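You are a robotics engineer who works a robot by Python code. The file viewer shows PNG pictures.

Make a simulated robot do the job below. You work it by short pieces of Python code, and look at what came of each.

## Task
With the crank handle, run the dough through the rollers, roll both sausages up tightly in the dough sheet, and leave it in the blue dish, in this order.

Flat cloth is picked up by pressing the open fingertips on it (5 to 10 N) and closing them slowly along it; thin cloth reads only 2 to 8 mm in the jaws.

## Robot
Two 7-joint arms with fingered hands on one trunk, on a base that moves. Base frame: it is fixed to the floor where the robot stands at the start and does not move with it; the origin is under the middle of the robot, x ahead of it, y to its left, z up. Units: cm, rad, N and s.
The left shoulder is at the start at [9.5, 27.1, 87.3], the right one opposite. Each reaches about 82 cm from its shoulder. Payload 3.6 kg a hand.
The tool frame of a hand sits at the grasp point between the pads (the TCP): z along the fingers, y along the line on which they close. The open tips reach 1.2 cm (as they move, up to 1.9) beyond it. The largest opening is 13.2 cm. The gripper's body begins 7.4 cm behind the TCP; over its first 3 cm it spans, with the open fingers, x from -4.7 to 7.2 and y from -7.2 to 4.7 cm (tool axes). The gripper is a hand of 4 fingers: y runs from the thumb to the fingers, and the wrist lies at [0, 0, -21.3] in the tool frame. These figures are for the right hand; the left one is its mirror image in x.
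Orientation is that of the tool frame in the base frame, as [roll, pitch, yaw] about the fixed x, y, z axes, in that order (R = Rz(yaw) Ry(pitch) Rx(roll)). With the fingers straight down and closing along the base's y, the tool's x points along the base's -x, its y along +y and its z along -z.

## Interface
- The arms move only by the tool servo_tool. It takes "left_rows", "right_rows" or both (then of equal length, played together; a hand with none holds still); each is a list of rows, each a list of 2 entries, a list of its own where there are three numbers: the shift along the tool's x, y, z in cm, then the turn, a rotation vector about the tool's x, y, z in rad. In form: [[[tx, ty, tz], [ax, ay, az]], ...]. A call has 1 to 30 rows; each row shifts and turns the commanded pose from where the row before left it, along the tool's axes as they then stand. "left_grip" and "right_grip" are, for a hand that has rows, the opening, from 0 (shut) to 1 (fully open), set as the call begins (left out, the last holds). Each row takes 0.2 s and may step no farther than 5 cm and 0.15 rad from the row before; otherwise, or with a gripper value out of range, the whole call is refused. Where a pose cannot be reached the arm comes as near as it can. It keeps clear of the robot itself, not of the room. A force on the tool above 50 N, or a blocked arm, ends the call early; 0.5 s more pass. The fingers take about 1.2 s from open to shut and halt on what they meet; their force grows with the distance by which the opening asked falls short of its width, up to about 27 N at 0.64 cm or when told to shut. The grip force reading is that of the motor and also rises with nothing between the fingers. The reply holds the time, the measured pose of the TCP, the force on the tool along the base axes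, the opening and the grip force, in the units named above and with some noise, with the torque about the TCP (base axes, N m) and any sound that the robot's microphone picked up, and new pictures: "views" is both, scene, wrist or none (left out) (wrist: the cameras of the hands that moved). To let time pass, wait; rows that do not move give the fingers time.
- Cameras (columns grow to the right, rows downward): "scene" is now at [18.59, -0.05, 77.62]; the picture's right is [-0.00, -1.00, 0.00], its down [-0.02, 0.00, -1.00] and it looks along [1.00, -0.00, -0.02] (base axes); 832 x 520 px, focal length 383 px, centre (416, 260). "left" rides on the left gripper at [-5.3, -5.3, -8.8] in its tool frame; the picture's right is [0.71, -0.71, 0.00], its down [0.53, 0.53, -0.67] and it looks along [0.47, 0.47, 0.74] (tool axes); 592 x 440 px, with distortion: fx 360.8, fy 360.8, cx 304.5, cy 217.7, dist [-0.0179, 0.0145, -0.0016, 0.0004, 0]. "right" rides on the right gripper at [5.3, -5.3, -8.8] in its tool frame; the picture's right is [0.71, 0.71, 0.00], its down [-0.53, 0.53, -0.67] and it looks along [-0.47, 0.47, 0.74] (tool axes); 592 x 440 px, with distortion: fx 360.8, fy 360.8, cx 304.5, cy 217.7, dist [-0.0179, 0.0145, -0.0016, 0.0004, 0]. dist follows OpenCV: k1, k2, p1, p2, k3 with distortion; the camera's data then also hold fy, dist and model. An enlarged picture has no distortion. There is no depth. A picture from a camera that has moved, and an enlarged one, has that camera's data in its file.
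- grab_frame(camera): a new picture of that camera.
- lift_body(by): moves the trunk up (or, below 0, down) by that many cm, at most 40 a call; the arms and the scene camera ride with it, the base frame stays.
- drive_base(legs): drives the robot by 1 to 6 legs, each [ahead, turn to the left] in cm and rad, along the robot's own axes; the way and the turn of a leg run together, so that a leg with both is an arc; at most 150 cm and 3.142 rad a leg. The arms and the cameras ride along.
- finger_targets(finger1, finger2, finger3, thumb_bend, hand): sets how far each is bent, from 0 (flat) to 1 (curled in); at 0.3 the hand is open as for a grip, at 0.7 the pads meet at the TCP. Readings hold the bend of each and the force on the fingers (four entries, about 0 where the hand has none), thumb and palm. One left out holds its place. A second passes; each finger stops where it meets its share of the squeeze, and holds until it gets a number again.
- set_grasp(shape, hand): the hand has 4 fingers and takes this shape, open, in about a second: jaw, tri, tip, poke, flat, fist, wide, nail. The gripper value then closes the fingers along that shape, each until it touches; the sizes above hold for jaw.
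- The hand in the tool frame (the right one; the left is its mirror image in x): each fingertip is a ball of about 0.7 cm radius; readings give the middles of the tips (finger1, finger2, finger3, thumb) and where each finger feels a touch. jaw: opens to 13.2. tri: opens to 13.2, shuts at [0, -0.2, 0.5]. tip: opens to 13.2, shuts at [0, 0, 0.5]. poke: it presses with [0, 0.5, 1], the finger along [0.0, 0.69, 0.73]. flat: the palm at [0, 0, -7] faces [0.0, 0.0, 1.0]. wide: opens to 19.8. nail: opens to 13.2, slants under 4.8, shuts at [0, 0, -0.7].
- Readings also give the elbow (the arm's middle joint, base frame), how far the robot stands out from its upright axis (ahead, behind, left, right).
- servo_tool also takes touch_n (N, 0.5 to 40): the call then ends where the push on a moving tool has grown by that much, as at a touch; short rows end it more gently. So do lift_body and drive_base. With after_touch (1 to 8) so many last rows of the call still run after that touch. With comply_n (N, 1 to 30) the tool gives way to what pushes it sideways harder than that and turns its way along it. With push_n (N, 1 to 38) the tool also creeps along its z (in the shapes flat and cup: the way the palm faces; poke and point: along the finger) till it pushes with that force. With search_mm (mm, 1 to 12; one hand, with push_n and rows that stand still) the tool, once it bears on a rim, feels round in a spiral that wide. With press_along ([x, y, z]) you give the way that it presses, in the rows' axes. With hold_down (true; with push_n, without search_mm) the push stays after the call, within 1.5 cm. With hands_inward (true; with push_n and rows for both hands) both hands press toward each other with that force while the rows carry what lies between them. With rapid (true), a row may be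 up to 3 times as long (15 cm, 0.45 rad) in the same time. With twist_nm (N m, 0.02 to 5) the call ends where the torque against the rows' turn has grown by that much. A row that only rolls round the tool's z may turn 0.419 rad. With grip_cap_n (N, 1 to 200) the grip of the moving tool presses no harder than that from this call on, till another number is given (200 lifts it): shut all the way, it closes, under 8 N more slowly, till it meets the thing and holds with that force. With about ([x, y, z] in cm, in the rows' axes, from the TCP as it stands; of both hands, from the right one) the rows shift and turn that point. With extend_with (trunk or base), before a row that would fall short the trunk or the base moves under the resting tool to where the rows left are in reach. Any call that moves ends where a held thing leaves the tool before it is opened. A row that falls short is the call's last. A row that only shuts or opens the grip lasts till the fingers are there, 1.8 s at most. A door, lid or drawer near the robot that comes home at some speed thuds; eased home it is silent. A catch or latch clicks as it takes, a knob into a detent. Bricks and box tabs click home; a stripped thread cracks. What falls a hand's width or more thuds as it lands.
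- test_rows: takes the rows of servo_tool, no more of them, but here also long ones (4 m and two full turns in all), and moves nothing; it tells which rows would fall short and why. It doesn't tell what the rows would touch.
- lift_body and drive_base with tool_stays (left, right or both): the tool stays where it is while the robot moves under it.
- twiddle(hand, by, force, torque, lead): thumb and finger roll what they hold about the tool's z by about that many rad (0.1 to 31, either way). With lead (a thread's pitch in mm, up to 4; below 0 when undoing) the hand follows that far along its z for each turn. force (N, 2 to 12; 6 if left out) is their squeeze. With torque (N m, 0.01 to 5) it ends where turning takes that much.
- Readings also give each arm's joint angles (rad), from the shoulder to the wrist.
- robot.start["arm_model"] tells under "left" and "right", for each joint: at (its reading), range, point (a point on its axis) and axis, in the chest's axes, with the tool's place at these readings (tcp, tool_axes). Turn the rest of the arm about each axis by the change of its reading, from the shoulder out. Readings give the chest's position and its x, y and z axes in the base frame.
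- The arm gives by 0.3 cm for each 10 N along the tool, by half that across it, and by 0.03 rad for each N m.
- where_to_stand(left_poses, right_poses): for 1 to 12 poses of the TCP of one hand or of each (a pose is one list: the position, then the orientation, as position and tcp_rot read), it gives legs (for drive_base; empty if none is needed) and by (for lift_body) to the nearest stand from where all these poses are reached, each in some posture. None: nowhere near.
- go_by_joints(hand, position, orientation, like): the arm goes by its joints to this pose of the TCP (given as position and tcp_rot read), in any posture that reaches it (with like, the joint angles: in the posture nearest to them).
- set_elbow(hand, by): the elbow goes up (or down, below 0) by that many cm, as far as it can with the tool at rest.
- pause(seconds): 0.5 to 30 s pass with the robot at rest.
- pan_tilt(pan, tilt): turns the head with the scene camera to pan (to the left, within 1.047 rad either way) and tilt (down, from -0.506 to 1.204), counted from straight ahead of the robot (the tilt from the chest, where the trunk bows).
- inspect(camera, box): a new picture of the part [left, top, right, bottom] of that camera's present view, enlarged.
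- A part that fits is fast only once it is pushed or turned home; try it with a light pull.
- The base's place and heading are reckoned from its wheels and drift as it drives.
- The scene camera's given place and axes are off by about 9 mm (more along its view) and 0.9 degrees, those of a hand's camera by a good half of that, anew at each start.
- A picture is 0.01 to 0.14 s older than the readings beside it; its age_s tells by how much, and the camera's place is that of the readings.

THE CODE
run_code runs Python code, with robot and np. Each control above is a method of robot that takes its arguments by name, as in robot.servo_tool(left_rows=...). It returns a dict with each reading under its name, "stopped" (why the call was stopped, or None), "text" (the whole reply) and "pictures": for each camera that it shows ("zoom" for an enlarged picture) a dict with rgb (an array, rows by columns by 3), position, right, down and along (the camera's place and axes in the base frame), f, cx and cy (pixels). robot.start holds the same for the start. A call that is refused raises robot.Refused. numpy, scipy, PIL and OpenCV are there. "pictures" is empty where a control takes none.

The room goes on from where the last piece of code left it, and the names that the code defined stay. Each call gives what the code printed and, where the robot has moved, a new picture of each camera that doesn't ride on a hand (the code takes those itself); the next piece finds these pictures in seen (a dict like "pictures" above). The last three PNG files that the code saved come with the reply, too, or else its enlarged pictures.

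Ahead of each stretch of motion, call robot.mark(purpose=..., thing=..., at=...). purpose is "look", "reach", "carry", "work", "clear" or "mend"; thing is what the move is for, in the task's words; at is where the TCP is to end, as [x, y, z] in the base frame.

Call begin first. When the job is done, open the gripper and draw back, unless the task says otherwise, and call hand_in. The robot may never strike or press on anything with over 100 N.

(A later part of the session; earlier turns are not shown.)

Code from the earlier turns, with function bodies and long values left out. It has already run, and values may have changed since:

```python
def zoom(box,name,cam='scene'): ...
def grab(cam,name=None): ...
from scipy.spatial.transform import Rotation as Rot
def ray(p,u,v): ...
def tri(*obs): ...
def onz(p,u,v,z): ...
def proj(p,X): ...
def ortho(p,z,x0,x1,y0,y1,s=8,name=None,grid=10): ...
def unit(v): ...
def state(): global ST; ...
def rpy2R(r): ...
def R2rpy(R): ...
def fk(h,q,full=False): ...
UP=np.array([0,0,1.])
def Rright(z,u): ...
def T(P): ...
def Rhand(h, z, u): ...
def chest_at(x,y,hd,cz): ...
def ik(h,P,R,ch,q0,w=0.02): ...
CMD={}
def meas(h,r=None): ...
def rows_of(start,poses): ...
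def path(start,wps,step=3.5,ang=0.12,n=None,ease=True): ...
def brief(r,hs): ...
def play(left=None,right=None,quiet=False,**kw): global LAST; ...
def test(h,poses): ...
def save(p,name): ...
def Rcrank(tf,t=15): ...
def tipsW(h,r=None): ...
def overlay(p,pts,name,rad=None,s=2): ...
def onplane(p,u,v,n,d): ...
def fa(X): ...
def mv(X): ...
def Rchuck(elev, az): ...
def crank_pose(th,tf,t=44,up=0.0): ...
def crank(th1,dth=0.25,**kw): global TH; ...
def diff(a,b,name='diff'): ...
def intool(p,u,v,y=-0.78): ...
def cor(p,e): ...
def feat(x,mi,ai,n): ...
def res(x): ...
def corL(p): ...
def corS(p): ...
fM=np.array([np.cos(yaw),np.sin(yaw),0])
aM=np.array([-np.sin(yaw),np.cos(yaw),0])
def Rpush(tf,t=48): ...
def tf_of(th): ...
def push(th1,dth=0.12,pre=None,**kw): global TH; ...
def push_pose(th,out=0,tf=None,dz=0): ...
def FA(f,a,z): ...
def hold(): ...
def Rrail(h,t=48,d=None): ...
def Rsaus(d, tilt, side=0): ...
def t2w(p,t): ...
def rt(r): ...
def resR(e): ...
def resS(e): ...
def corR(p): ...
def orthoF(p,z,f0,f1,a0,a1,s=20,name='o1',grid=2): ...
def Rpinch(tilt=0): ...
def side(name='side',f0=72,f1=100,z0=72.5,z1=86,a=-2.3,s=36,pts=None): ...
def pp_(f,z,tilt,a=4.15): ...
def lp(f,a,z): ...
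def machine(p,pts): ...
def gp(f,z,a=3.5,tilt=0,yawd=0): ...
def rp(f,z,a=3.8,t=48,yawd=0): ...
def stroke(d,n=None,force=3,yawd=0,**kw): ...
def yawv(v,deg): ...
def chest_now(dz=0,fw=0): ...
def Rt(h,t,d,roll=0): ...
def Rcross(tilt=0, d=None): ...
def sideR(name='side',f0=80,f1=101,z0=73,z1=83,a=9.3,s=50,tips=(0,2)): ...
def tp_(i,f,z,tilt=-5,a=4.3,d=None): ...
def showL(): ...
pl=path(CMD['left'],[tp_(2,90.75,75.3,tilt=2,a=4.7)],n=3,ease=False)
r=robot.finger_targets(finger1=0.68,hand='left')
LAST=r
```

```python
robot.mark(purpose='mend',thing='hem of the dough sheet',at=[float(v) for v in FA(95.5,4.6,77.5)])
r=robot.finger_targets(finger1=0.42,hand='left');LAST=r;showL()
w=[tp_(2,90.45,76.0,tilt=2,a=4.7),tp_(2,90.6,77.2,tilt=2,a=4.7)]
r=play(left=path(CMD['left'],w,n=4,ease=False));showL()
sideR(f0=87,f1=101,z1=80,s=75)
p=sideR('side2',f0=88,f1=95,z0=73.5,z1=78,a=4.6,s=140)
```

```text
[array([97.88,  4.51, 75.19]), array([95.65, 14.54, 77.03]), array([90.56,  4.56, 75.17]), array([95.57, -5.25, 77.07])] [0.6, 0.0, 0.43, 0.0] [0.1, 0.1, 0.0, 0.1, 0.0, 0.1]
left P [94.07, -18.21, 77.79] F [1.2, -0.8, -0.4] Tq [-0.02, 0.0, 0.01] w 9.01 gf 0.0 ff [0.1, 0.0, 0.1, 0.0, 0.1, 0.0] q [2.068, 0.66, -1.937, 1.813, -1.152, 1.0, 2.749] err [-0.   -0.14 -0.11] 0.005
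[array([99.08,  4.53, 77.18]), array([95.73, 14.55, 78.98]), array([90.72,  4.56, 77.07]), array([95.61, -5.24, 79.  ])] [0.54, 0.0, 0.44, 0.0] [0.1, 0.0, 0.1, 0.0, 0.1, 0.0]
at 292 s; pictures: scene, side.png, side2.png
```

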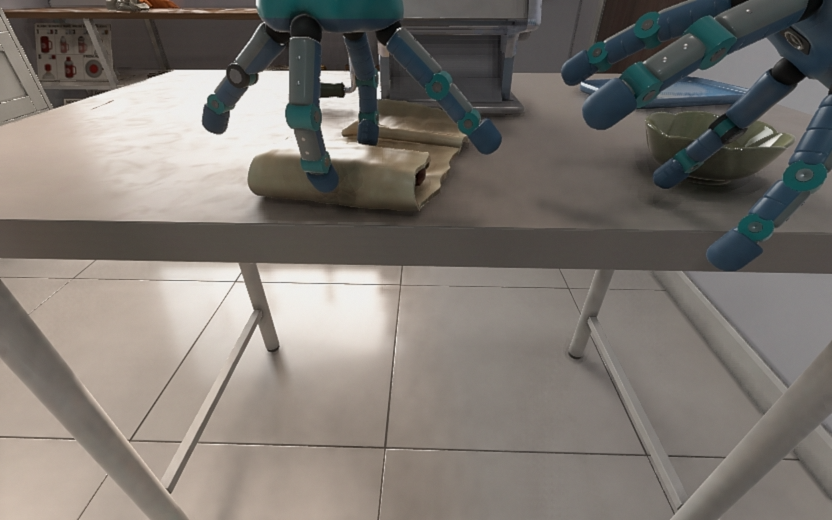

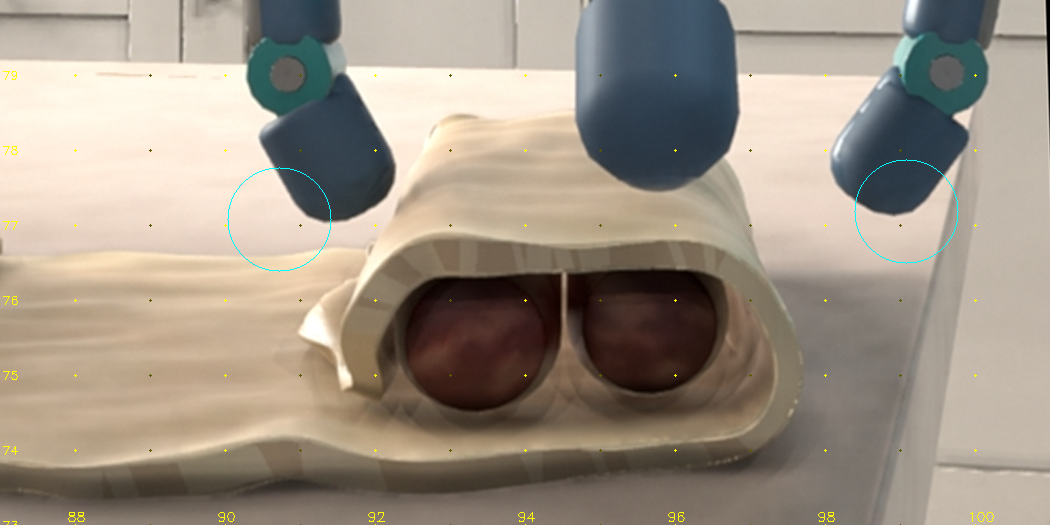

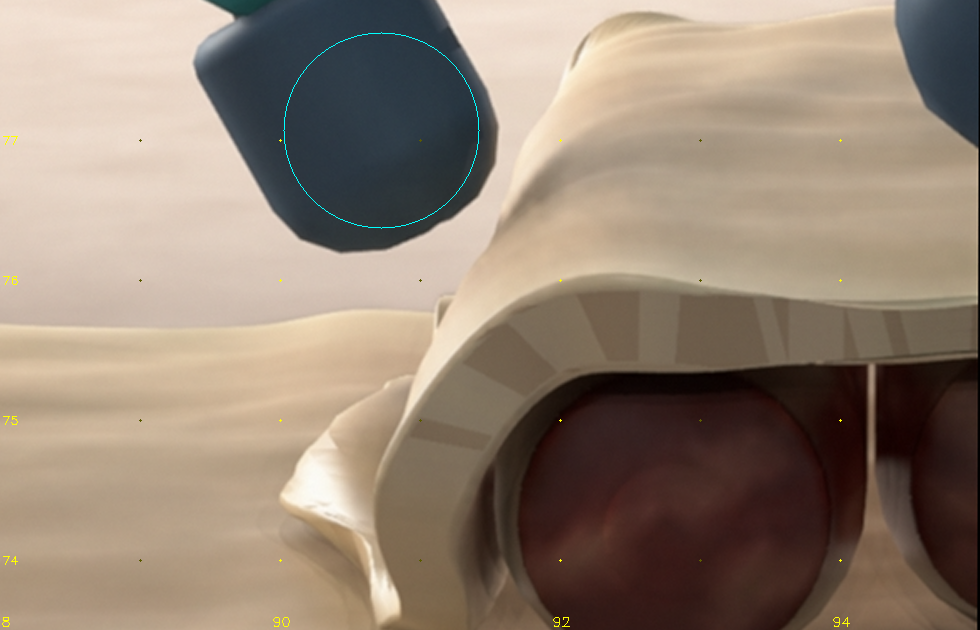

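```python
RB_=2.27;zB=75.42
def cyc(fB,ph0,x,n,tilt=8,a=4.4,zB=zB,i=2):
    out=[]
    for k in range(1,n+1):
        xx=x*k/n;ph=np.radians(ph0)-xx/RB_
        out.append(tp_(i,fB+xx-RB_*np.sin(ph),zB+RB_*np.cos(ph),tilt=tilt,a=a))
    return out
st=cyc(93.1,50,0,1)[0]
pl0=path(CMD['left'],[st],n=3,ease=False)
pl1=cyc(93.1,50,2.2,14)
t=test('left',pl0+pl1);print(t[:200])
q=np.array(LAST['left_joint angles']);print(np.round(ik('left',*pl1[-1],chest_now(),q)[0],2))
if t.startswith('every'):
    robot.mark(purpose='work',thing='dough sheet',at=[float(v) for v in pl1[-1][0]])
    r=play(left=pl0);showL()
    r=play(left=pl1,push_n=2.0,press_along=[float(v) for v in st[1].T@(-UP)]);showL()
    sideR(f0=88,f1=102,z1=80,s=75);zoom([230,100,500,240],'z1')
```

```text
every row is in reach
left fingertips at the last pose, as now bent (base frame): [[101.9, -20.4, 78.5], [100.8, -9.9, 79.9], [93.9, -18.4, 77.5], [96.1, -29.0, 79.9]]
[ 2.25  0.62 -2.12  1.91 -0.88  0.88  2.63]
left P [94.64, -18.48, 77.9] F [-1.1, 0.5, 0.6] Tq [0.0, 0.04, -0.04] w 9.48 gf 0.1 ff [0.0, 0.1, 0.0, 0.1, 0.0, 0.0] q [2.033, 0.654, -1.908, 1.745, -1.052, 1.091, 2.656] err [ 0.08 -0.01 -0.2 ] 0.003
[array([101.02,   4.46,  77.93]), array([96.21, 14.43, 79.04]), array([91.44,  4.42, 76.68]), array([96.12, -5.36, 79.14])] [0.46, 0.0, 0.44, 0.0] [0.0, 0.1, 0.0, 0.1, 0.0, 0.0]
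left P [98.5, -19.56, 78.65] F [-1.2, -0.8, 6.1] Tq [0.02, 0.32, 0.06] w 9.74 gf 0.0 ff [0.1, 0.0, 0.1, 0.1, 0.0, 0.0] q [2.089, 0.703, -1.918, 1.93, -1.087, 1.03, 2.784] err [0. 0. 0.] 0.0
[array([105.64,   4.28,  78.85]), array([100.21,  14.29,  79.79]), array([95.17,  4.31, 77.42]), array([100.16,  -5.5 ,  79.89])] [0.42, 0.0, 0.43, 0.0] [0.1, 0.0, 0.1, 0.1, 0.0, 0.0]
at 297 s; pictures: scene, side.png, z1.png
```

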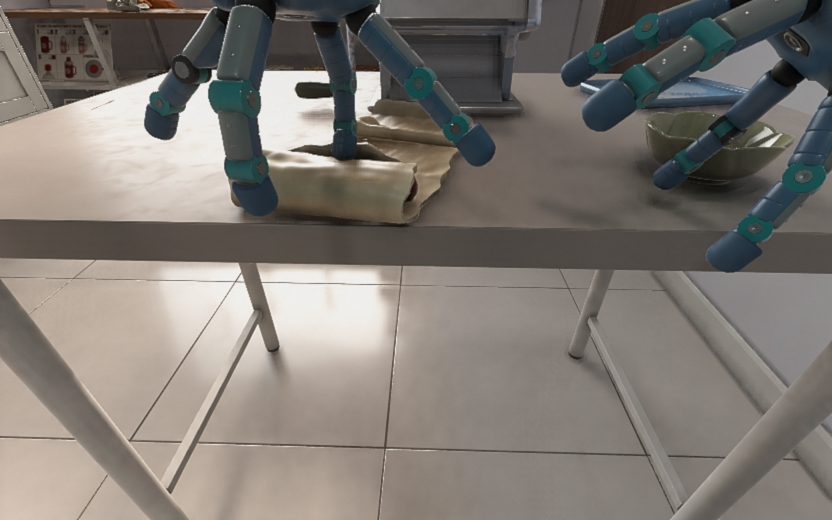

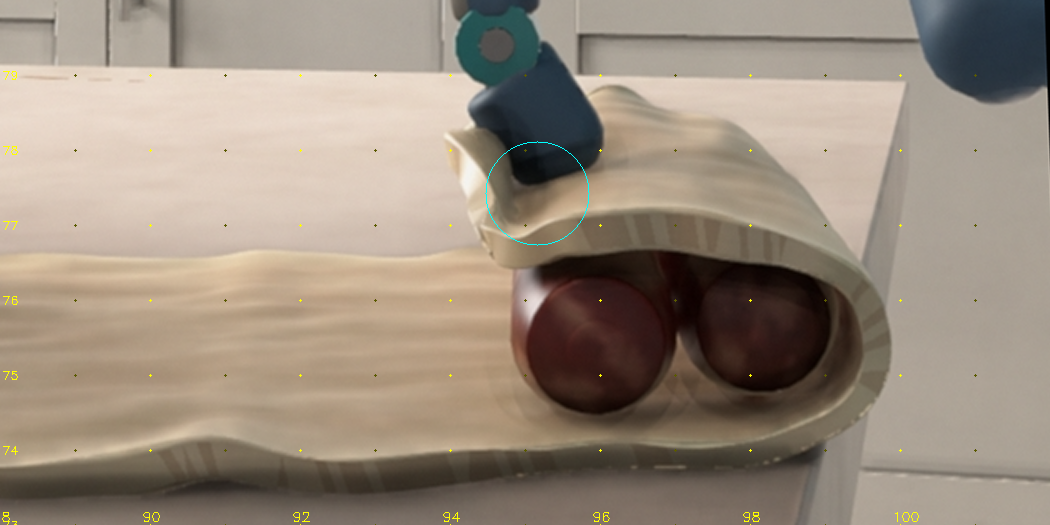

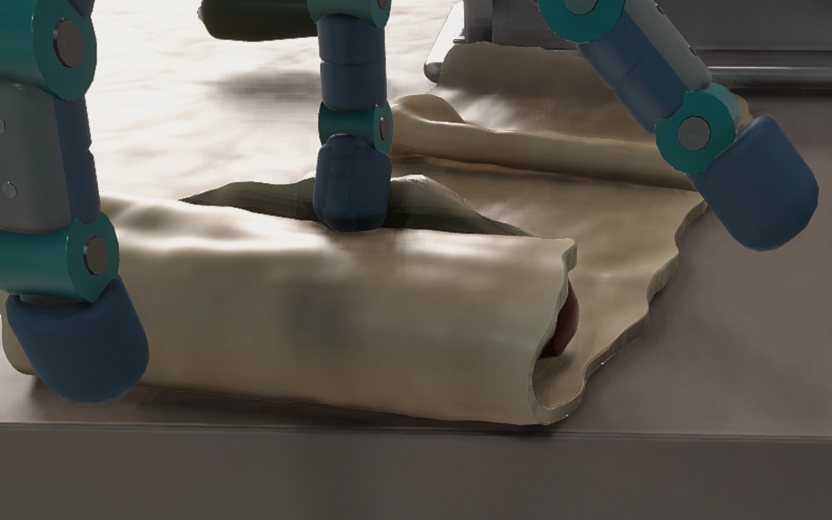

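```python
pts=[(95.0,77.95),(94.45,77.9),(93.8,77.35),(93.3,76.65),(93.2,75.9),(93.5,75.25)]
w=[tp_(2,f,z+0.15,tilt=8-1.2*k,a=4.3) for k,(f,z) in enumerate(pts)]
pl=path(CMD['left'],w,n=11,ease=False)
r=play(left=pl);showL()
sideR(f0=88,f1=102,z1=80,s=75);zoom([230,100,500,240],'z1')
```

```text
left P [97.02, -19.15, 76.27] F [-3.5, 1.0, 4.2] Tq [0.07, 0.25, 0.0] w 9.74 gf 0.0 ff [0.0, 0.0, 0.0, 0.0, 0.0, 0.0] q [2.077, 0.674, -1.972, 1.937, -1.227, 0.927, 2.861] err [0.05 0.05 0.14] 0.006
[array([104.1 ,   4.31,  75.97]), array([98.83, 14.34, 77.47]), array([92.97,  4.34, 75.55]), array([98.7 , -5.45, 77.47])] [0.42, 0.0, 0.39, 0.0] [0.0, 0.0, 0.0, 0.0, 0.0, 0.0]
at 299 s; pictures: scene, side.png, z1.png
```

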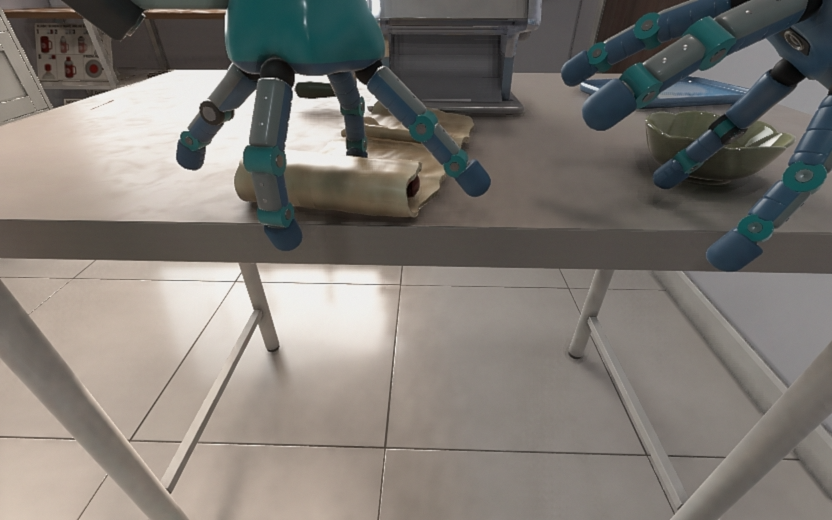

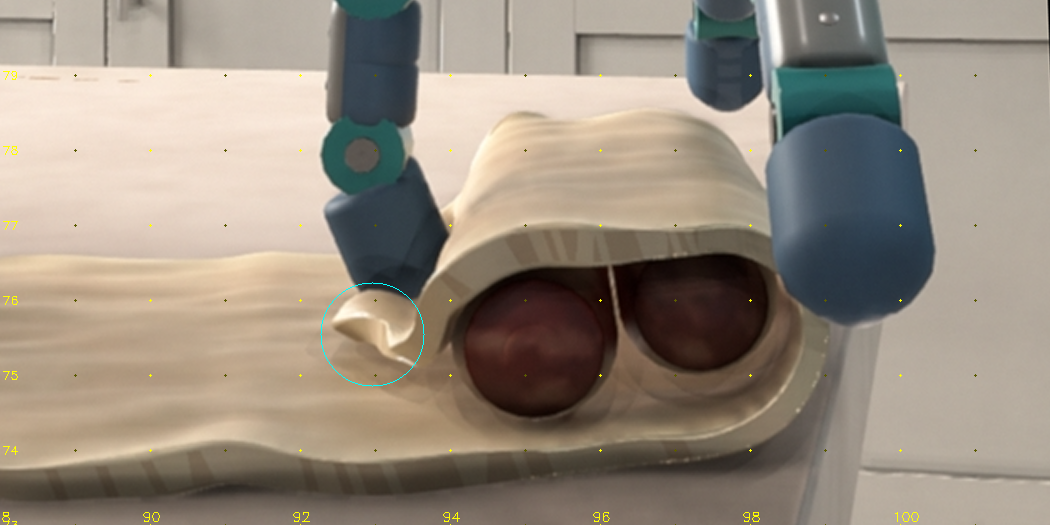

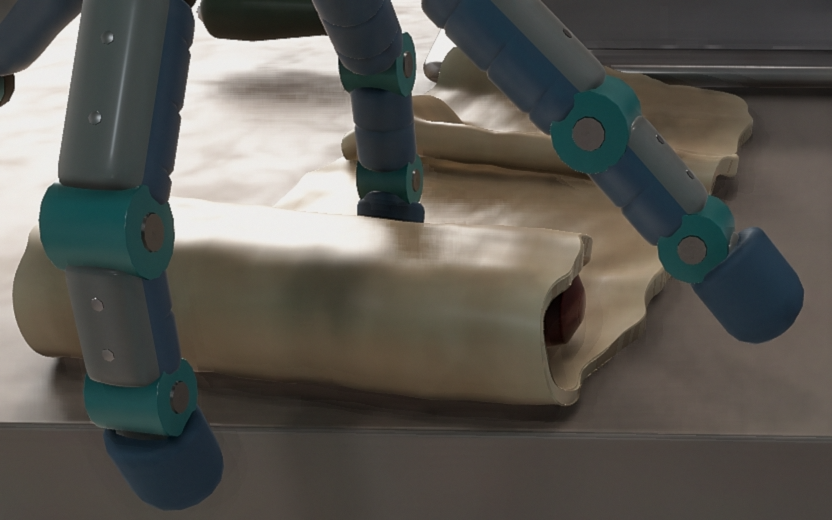

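```python
robot.mark(purpose='mend',thing='hem of the dough sheet',at=[float(v) for v in FA(95.5,4.3,79.2)])
P,R=CMD['left']
pl=path(CMD['left'],[(P-0.7*fM+0.7*UP,R),(P-1.6*fM+2.2*UP,R),(FA(95.5,4.3,79.6),Rcross(4))],n=6,ease=False)
r=play(left=pl,grip_cap_n=200)
r=robot.finger_targets(finger1=0.665,finger3=0.635,hand='left');LAST=r;showL();print(r['left_fingertips'])
sideR(f0=88,f1=102,z1=81,s=75)
```

```text
left P [93.96, -18.46, 79.38] F [0.2, -0.1, -0.1] Tq [-0.02, 0.01, 0.0] w 9.74 gf 0.1 ff [0.0, 0.1, 0.1, 0.0, 0.1, 0.0] q [2.07, 0.679, -1.904, 1.775, -1.084, 1.075, 2.684] err [ 0.15 -0.05 -0.22] 0.01
[array([97.68,  4.37, 78.82]), array([95.64, 14.13, 80.6 ]), array([93.89,  4.34, 78.59]), array([95.51, -5.45, 80.61])] [0.61, 0.0, 0.62, 0.0] [0.0, 0.0, 0.0, 0.0, 0.0, 0.1]
[[-1.97, 0.04, 0.71], [-0.05, 9.79, -1.24], [1.83, 0.0, 0.63], [0.01, -9.79, -1.24]]
at 302 s; pictures: scene, side.png
```

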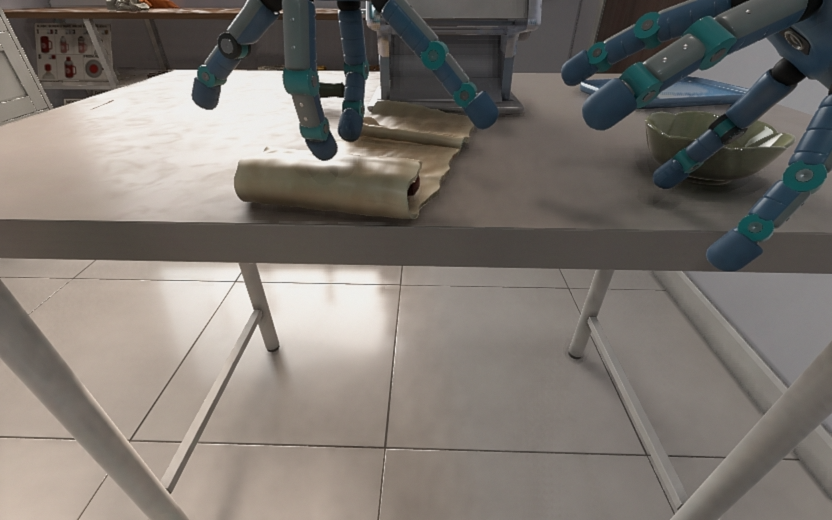

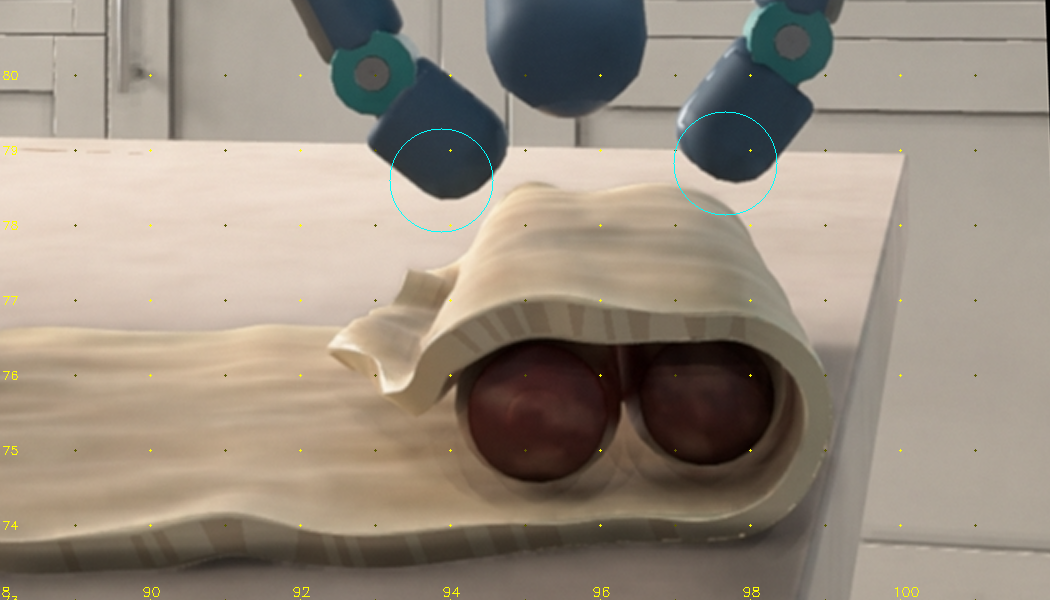

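```python
def tq(off,f,z,tilt,a=4.3,d=None):
    R=Rcross(tilt,d);return FA(f,a,z)-R@np.array(off,float),R
OR_=[-1.3,0,0.55]
pl0=path(CMD['left'],[tq(OR_,96.3,78.3,1),tq(OR_,96.25,77.6,1)],n=5,ease=False)
pl1=path(pl0[-1],[tq(OR_,97.2,77.75,1.5),tq(OR_,98.05,77.75,2)],n=7,ease=False)
t=test('left',pl0+pl1);print(t[:100])
if t.startswith('every'):
    robot.mark(purpose='work',thing='dough sheet',at=[float(v) for v in pl1[-1][0]])
    r=play(left=pl0);showL();print(r['left_fingertips'])
    r=play(left=[pl0[-1]]*2+pl1,push_n=3.5,press_along=[float(v) for v in pl0[-1][1].T@(-UP)]);showL();print(r['left_fingertips'])
    sideR(f0=88,f1=102,z1=81,s=75)
```

```text
every row is in reach
left fingertips at the last pose, as now bent (base frame): [[97.2, -19.2, 77.
left P [93.43, -18.41, 77.83] F [0.3, -0.3, 1.2] Tq [0.0, 0.0, 0.0] w 8.52 gf 0.1 ff [0.1, 0.1, 0.0, 0.0, 0.0, 0.1] q [2.065, 0.661, -1.932, 1.791, -1.152, 1.018, 2.73] err [ 0.17 -0.13 -0.3 ] 0.016
[array([96.44,  4.21, 77.38]), array([95.18, 14.  , 79.04]), array([93.33,  4.22, 77.14]), array([95.04, -5.57, 79.1 ])] [0.66, 0.0, 0.63, 0.0] [0.1, 0.1, 0.0, 0.0, 0.0, 0.1]
[[-1.29, 0.01, 0.49], [-0.05, 9.79, -1.24], [1.83, 0.0, 0.63], [0.01, -9.79, -1.24]]
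left P [95.11, -18.65, 77.89] F [-2.7, -0.8, 4.2] Tq [0.0, 0.08, -0.01] w 8.47 gf 0.0 ff [0.0, 0.0, 0.0, 0.0, 0.1, 0.1] q [2.079, 0.681, -1.936, 1.857, -1.162, 0.997, 2.773] err [0. 0. 0.] 0.0
[array([98.04,  4.41, 77.53]), array([96.86, 14.16, 79.16]), array([94.87,  4.44, 77.19]), array([96.73, -5.42, 79.1 ])] [0.68, 0.0, 0.62, 0.0] [0.0, 0.0, 0.0, 0.0, 0.1, 0.1]
[[-1.2, 0.04, 0.41], [-0.05, 9.79, -1.24], [1.98, 0.06, 0.63], [0.01, -9.79, -1.24]]
at 306 s; pictures: scene, side.png
```

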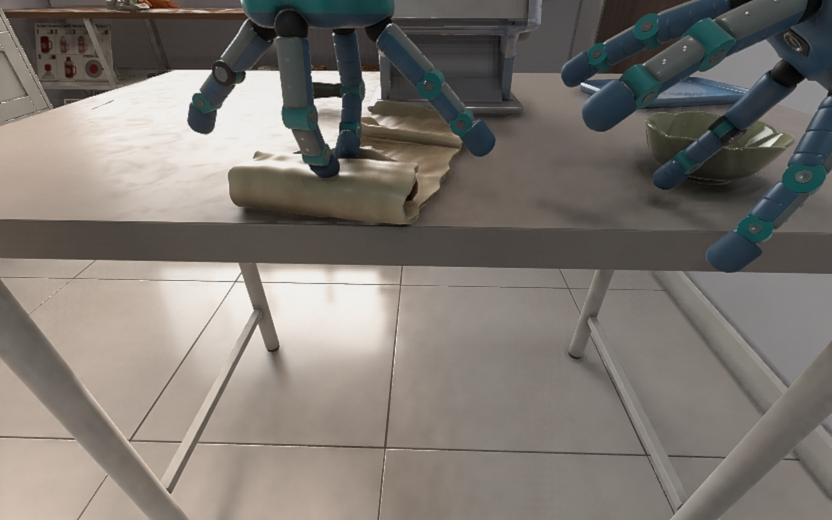

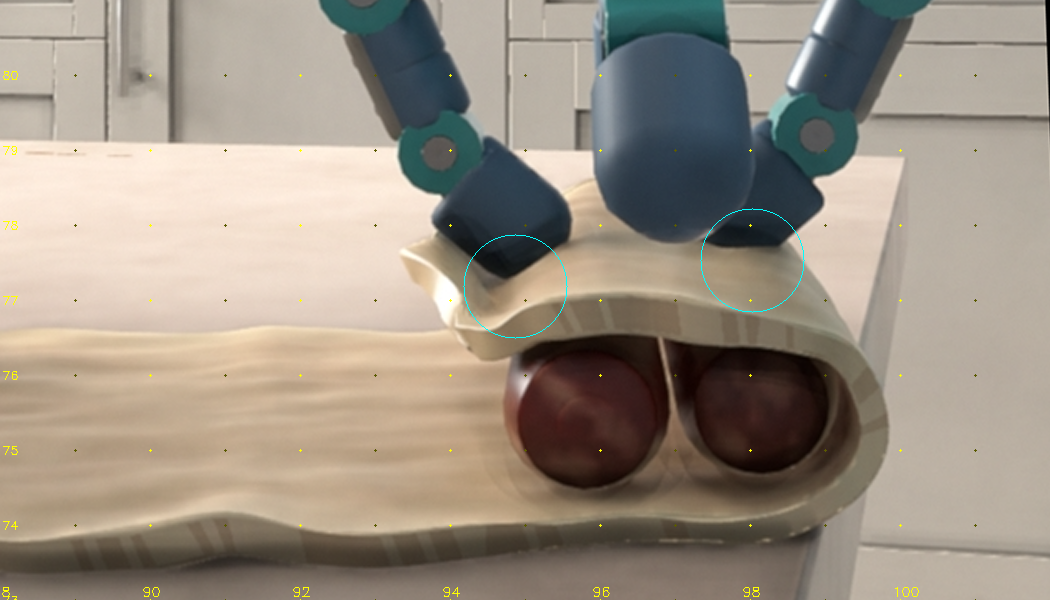

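```python
OR_=[-1.2,0.03,0.41]
def tilt_now():
    z=meas('left')[1][:,2];return float(np.degrees(np.arctan2(z@fM,-z[2])))
print(tilt_now())
h0=fa(tipsW('left')[0])
R0_=CMD['left'][1]
def about(Pt,deg,shift=(0,0,0),base=None):
    # turn the commanded pose about the world point Pt, forward (wrist toward -f) by deg
    P,R=base or CMD['left'];Q=Rot.from_rotvec(-aM*np.radians(deg)).as_matrix()
    return Pt+Q@(P-Pt)+np.array(shift),Q@R
Hw=tipsW('left')[0]
print(fa(about(Hw,10)[1][:,2]))
pl=path(CMD['left'],[about(Hw,-5)],n=3,ease=False)
r=play(left=pl+[pl[-1]]*2,push_n=5,press_along=[float(v) for v in CMD['left'][1].T@(-UP)]);showL()
r=robot.finger_targets(finger3=0.515,hand='left');LAST=r;brief(r,['left']);showL();print(r['left_fingertips'],tilt_now())
sideR(f0=88,f1=102,z1=81,s=75)
```

```text
2.177789187761086
[ 0.21  0.   -0.98]
left P [95.17, -18.59, 77.89] F [-1.2, -0.7, 4.4] Tq [-0.01, -0.04, 0.01] w 8.46 gf 0.0 ff [0.0, 0.1, 0.1, 0.0, 0.0, 0.0] q [2.117, 0.686, -1.967, 1.93, -1.26, 0.93, 2.878] err [0. 0. 0.] 0.0
[array([97.91,  4.39, 77.49]), array([97.01, 14.24, 79.11]), array([94.9 ,  4.57, 77.28]), array([96.86, -5.34, 79.14])] [0.68, 0.0, 0.62, 0.0] [0.0, 0.1, 0.1, 0.0, 0.0, 0.0]
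left P [95.18, -18.59, 77.85] F [0.2, -1.1, 3.0] Tq [-0.03, -0.03, -0.02] w 8.46 gf 0.1 ff [0.0, 0.0, 0.0, 0.0, 0.0, 0.0] q [2.115, 0.684, -1.967, 1.93, -1.26, 0.93, 2.878] err [ 0.01  0.   -0.04] 0.0
[array([97.92,  4.39, 77.45]), array([97.02, 14.24, 79.07]), array([93.12,  4.45, 77.42]), array([96.87, -5.34, 79.1 ])] [0.69, 0.0, 0.52, 0.0] [0.0, 0.0, 0.0, 0.0, 0.0, 0.0]
[[-1.06, -0.05, 0.36], [-0.05, 9.79, -1.24], [3.74, -0.02, 0.58], [0.01, -9.79, -1.24]] -2.349538251767952
at 308 s; pictures: scene, side.png
```

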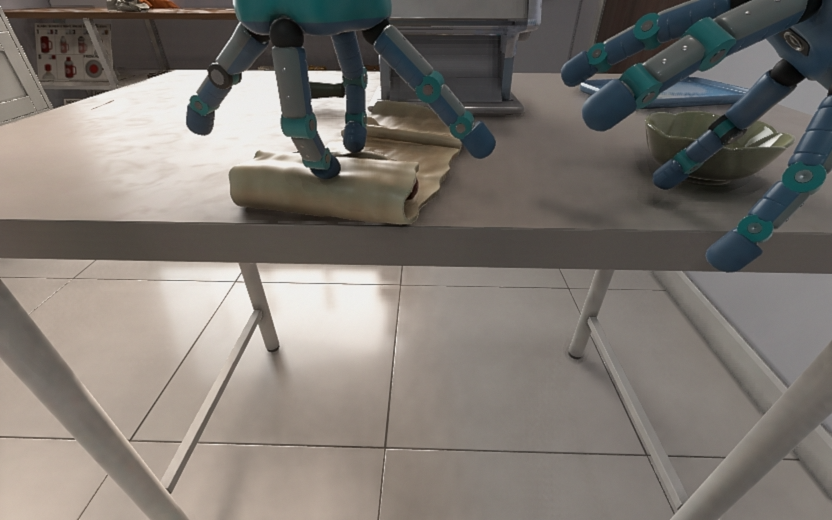

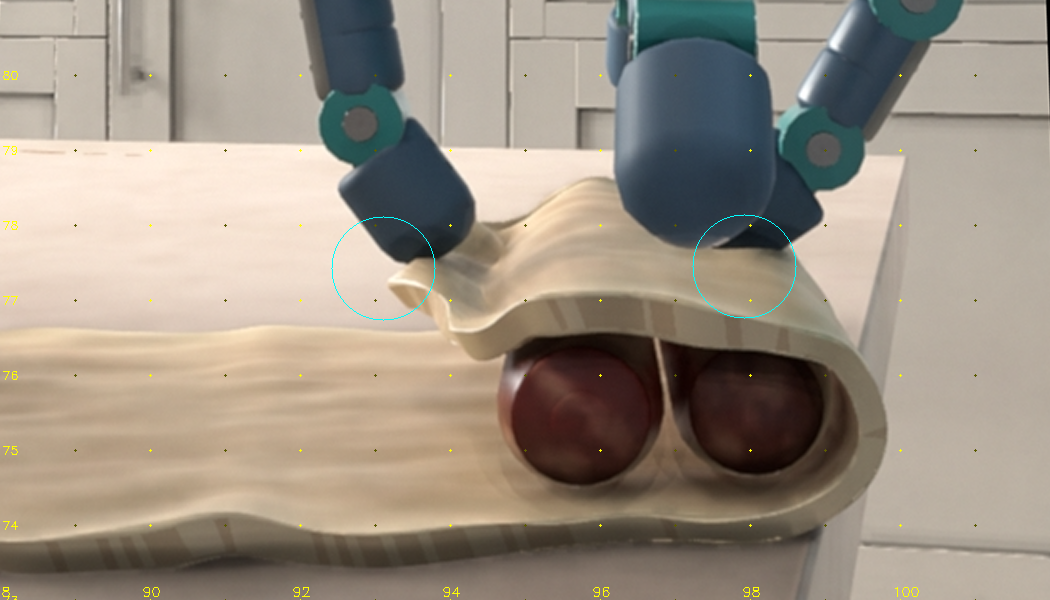

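```python
Hw=tipsW('left')[0]
pl=[about(Hw,27.5*k/12,shift=-0.35*k/12*fM) for k in range(1,13)]
t=test('left',pl);print(t[:300])
if t.startswith('every'):
    r=play(left=pl,push_n=4.5,press_along=[float(v) for v in pl[5][1].T@(-UP)]);showL();print(r['left_fingertips'],tilt_now())
    sideR(f0=88,f1=102,z1=81,s=75);zoom([230,100,500,240],'z1')
```

```text
every row is in reach
left fingertips at the last pose, as now bent (base frame): [[95.9, -18.9, 77.4], [96.6, -9.0, 78.4], [91.8, -17.9, 75.2], [91.9, -28.0, 78.4]]
left P [94.79, -18.55, 77.38] F [-0.7, -0.1, 3.0] Tq [-0.04, -0.03, -0.04] w 8.5 gf 0.3 ff [0.0, 0.0, 0.1, 0.0, 0.0, 0.0] q [1.906, 0.562, -1.847, 1.452, -0.834, 1.375, 2.436] err [0. 0. 0.] 0.0
[array([97.8 ,  4.46, 77.42]), array([96.06, 14.19, 78.53]), array([93.33,  4.47, 75.21]), array([95.91, -5.39, 78.5 ])] [0.67, 0.0, 0.51, 0.0] [0.0, 0.0, 0.1, 0.0, 0.0, 0.0]
[[-1.21, 0.07, 0.52], [-0.05, 9.79, -1.24], [3.78, 0.06, 0.64], [0.01, -9.79, -1.24]] 24.92351271968329
at 311 s; pictures: scene, side.png, z1.png
```

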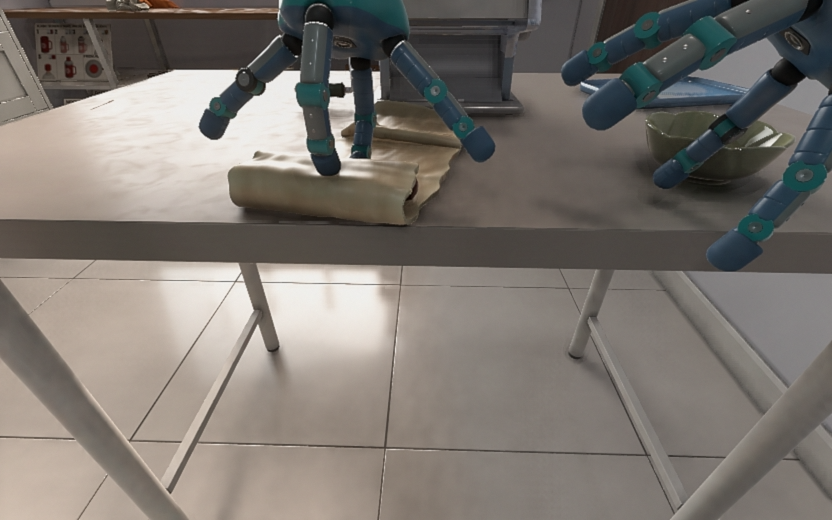

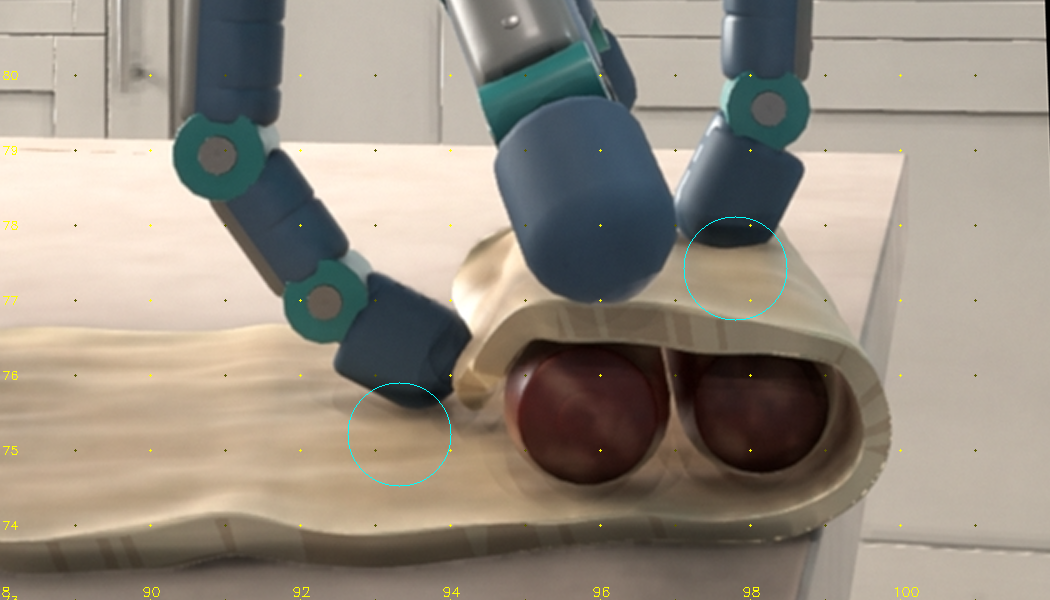

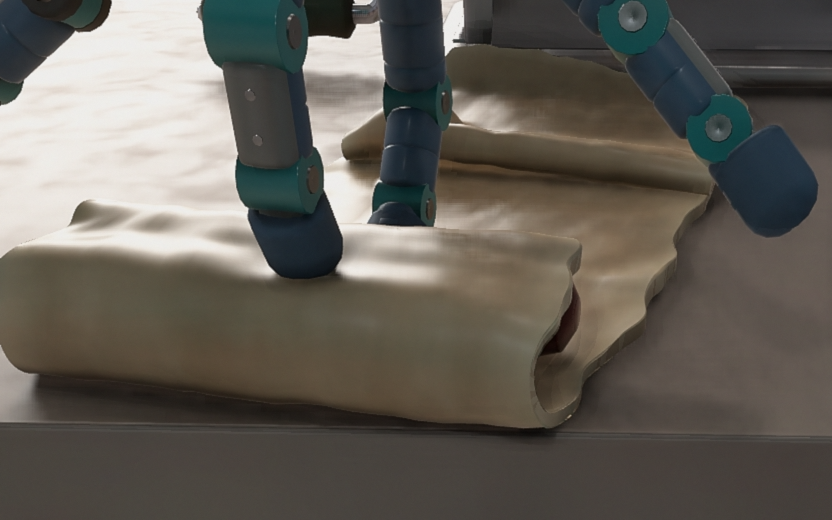

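```python
Hw=tipsW('left')[0]
pl=[about(Hw,-0.5*k/5,shift=-1.1*k/5*fM) for k in range(1,6)]
r=play(left=pl,push_n=4.5,press_along=[float(v) for v in pl[2][1].T@(-UP)]);showL()
sideR('s0',f0=90,f1=100,z1=79,s=90)
r=robot.finger_targets(finger3=0.55,hand='left');LAST=r;brief(r,['left']);showL();print(r['left_fingertips'],tilt_now())
sideR('s1',f0=90,f1=100,z1=79,s=90)
```

```text
left P [93.71, -18.22, 77.45] F [-1.0, -0.4, 3.1] Tq [-0.02, -0.02, 0.0] w 8.5 gf 0.1 ff [0.1, 0.1, 0.0, 0.0, 0.0, 0.0] q [1.897, 0.543, -1.845, 1.398, -0.836, 1.396, 2.41] err [0. 0. 0.] 0.0
[array([96.73,  4.41, 77.53]), array([94.92, 14.25, 78.6 ]), array([92.19,  4.53, 75.29]), array([94.8 , -5.33, 78.57])] [0.66, 0.0, 0.51, 0.0] [0.1, 0.1, 0.0, 0.0, 0.0, 0.0]
left P [93.69, -18.21, 77.44] F [0.2, -0.2, 3.0] Tq [-0.05, -0.04, 0.01] w 8.5 gf 0.0 ff [0.0, 0.0, 0.0, 0.0, 0.0, 0.1] q [1.897, 0.541, -1.845, 1.396, -0.836, 1.396, 2.41] err [-0.02  0.01 -0.01] 0.0
[array([96.71,  4.41, 77.52]), array([94.9 , 14.26, 78.59]), array([92.81,  4.49, 75.57]), array([94.78, -5.32, 78.56])] [0.66, 0.0, 0.55, 0.0] [0.0, 0.0, 0.0, 0.0, 0.0, 0.1]
[[-1.28, -0.05, 0.5], [-0.05, 9.79, -1.24], [3.08, 0.01, 0.64], [0.01, -9.79, -1.24]] 24.694404003440237
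at 313 s; pictures: scene, s0.png, s1.png
```

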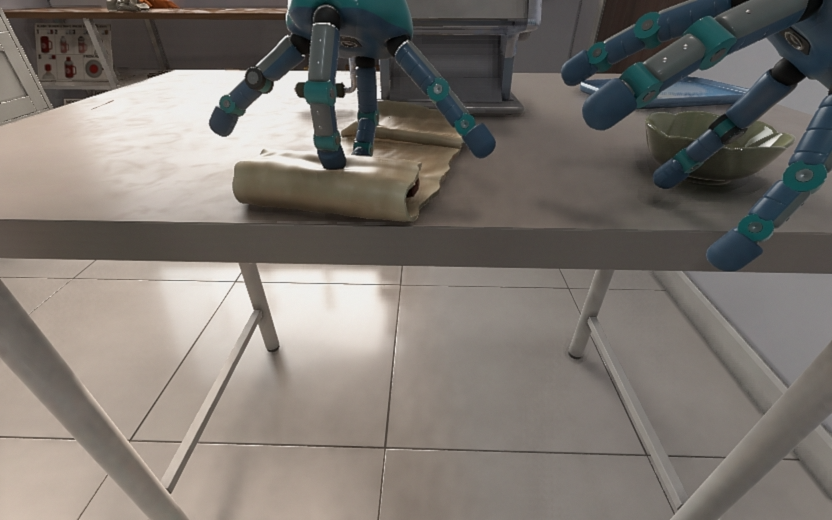

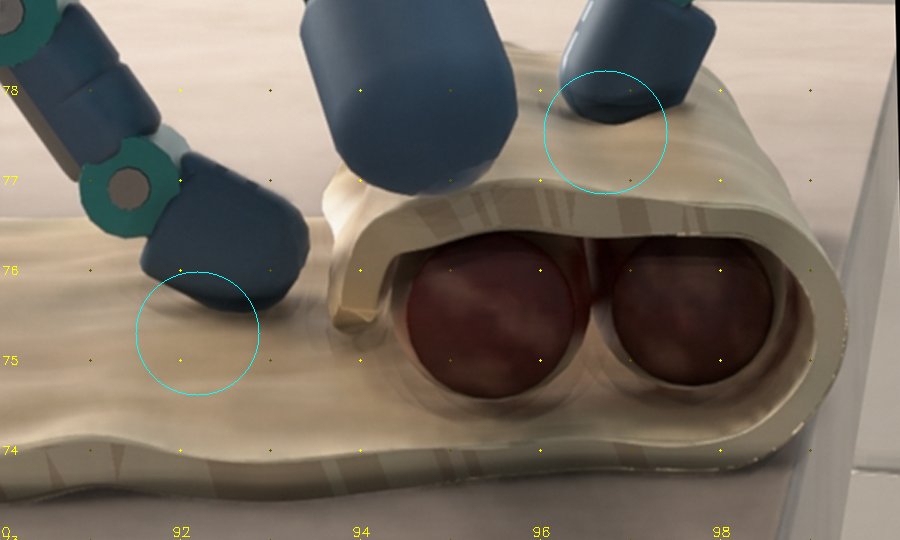

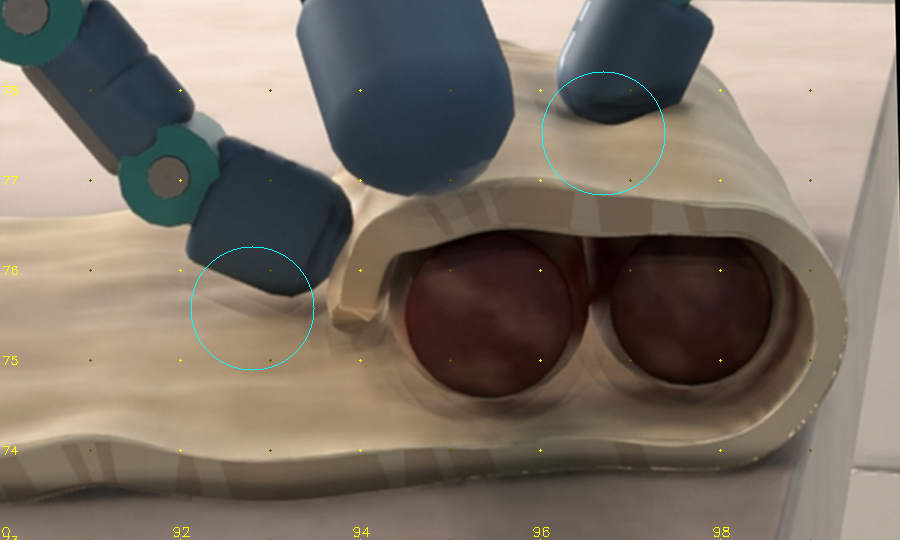

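```python
Hw=tipsW('left')[0];n=12
rise=np.interp(np.arange(1,n+1)/n*3.0,[0,0.8,2.0,3.0],[0,0.0,0.4,0.55])
pl=[about(Hw,-10*k/n,shift=-3.0*k/n*fM+rise[k-1]*UP) for k in range(1,n+1)]
robot.mark(purpose='work',thing='dough sheet with the sausages',at=[float(v) for v in pl[-1][0]])
r=play(left=pl,push_n=4,press_along=[float(v) for v in pl[5][1].T@(-UP)]);showL()
sideR('s1',f0=87,f1=100,z1=80,s=80);zoom([230,100,500,240],'z1')
```

```text
left P [90.84, -17.72, 77.54] F [2.3, 0.0, 6.9] Tq [-0.02, -0.15, -0.04] w 8.62 gf 0.0 ff [0.0, 0.1, 0.0, 0.0, 0.1, 0.1] q [1.939, 0.564, -1.859, 1.433, -0.935, 1.281, 2.443] err [0. 0. 0.] 0.0
[array([94.38,  4.18, 77.44]), array([92.22, 14.06, 78.79]), array([89.64,  4.29, 76.14]), array([92.09, -5.52, 78.7 ])] [0.63, 0.0, 0.55, 0.0] [0.0, 0.1, 0.0, 0.0, 0.1, 0.1]
at 316 s; pictures: scene, s1.png, z1.png
```

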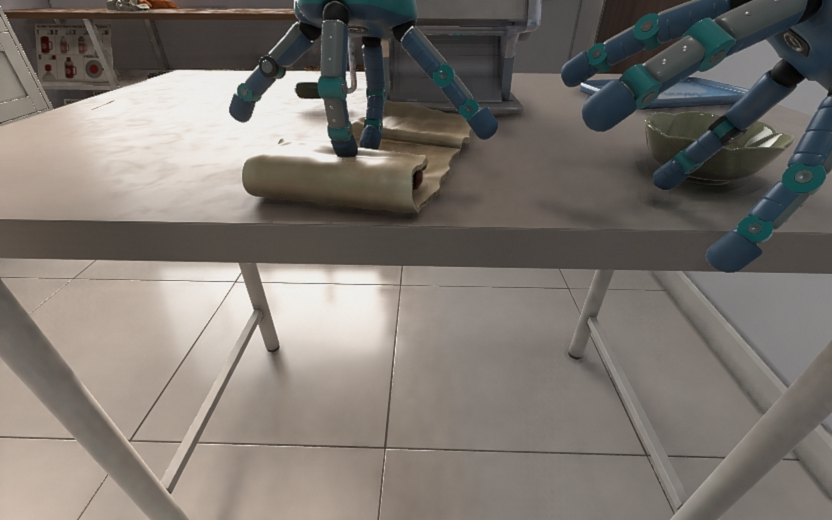

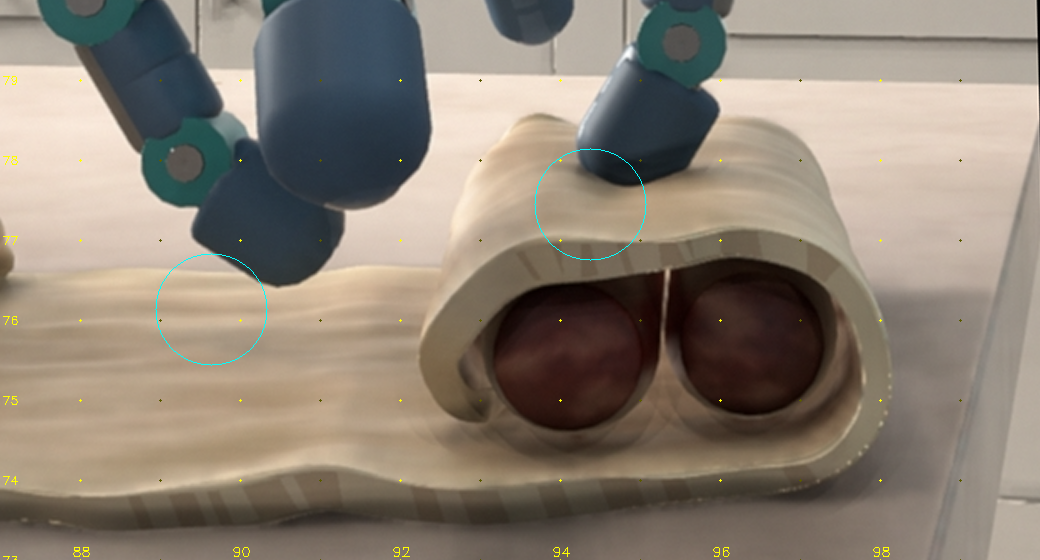

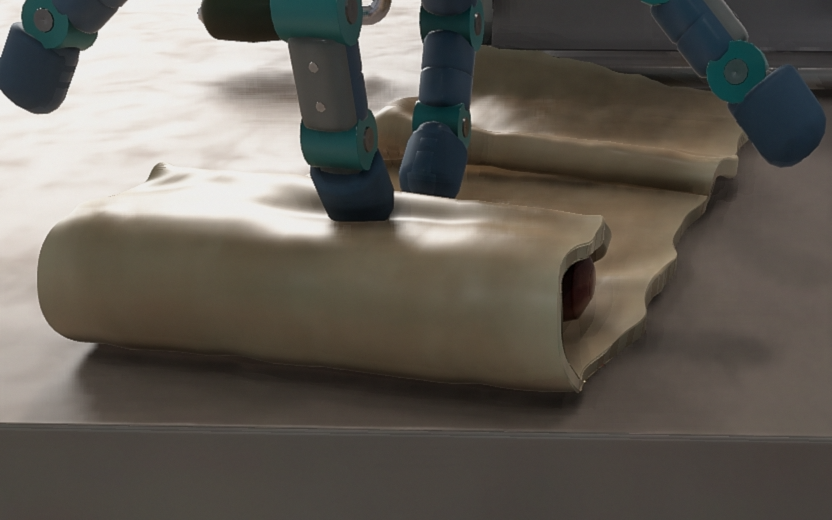

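```python
Hw=tipsW('left')[0];n=10
rise=np.interp(np.arange(1,n+1)/n*2.4,[0,0.3,1.6,2.4],[0,0.05,0.45,0.5])
pl=[about(Hw,-6*k/n,shift=-2.4*k/n*fM+rise[k-1]*UP) for k in range(1,n+1)]
r=play(left=pl,push_n=4.5,press_along=[float(v) for v in pl[5][1].T@(-UP)]);showL()
sideR('s1',f0=85,f1=99,z1=80,s=75);zoom([230,100,500,240],'z1')
```

```text
left P [88.43, -17.06, 77.87] F [-0.1, 1.3, 2.1] Tq [0.0, -0.04, -0.01] w 8.52 gf 0.0 ff [0.0, 0.0, 0.0, 0.0, 0.0, 0.0] q [1.962, 0.56, -1.873, 1.422, -1.002, 1.22, 2.463] err [0. 0. 0.] 0.0
[array([91.3 ,  4.36, 77.59]), array([89.83, 14.13, 79.07]), array([87.01,  4.35, 76.78]), array([89.75, -5.45, 79.13])] [0.67, 0.0, 0.55, 0.0] [0.0, 0.0, 0.0, 0.0, 0.0, 0.0]
at 319 s; pictures: scene, s1.png, z1.png
```

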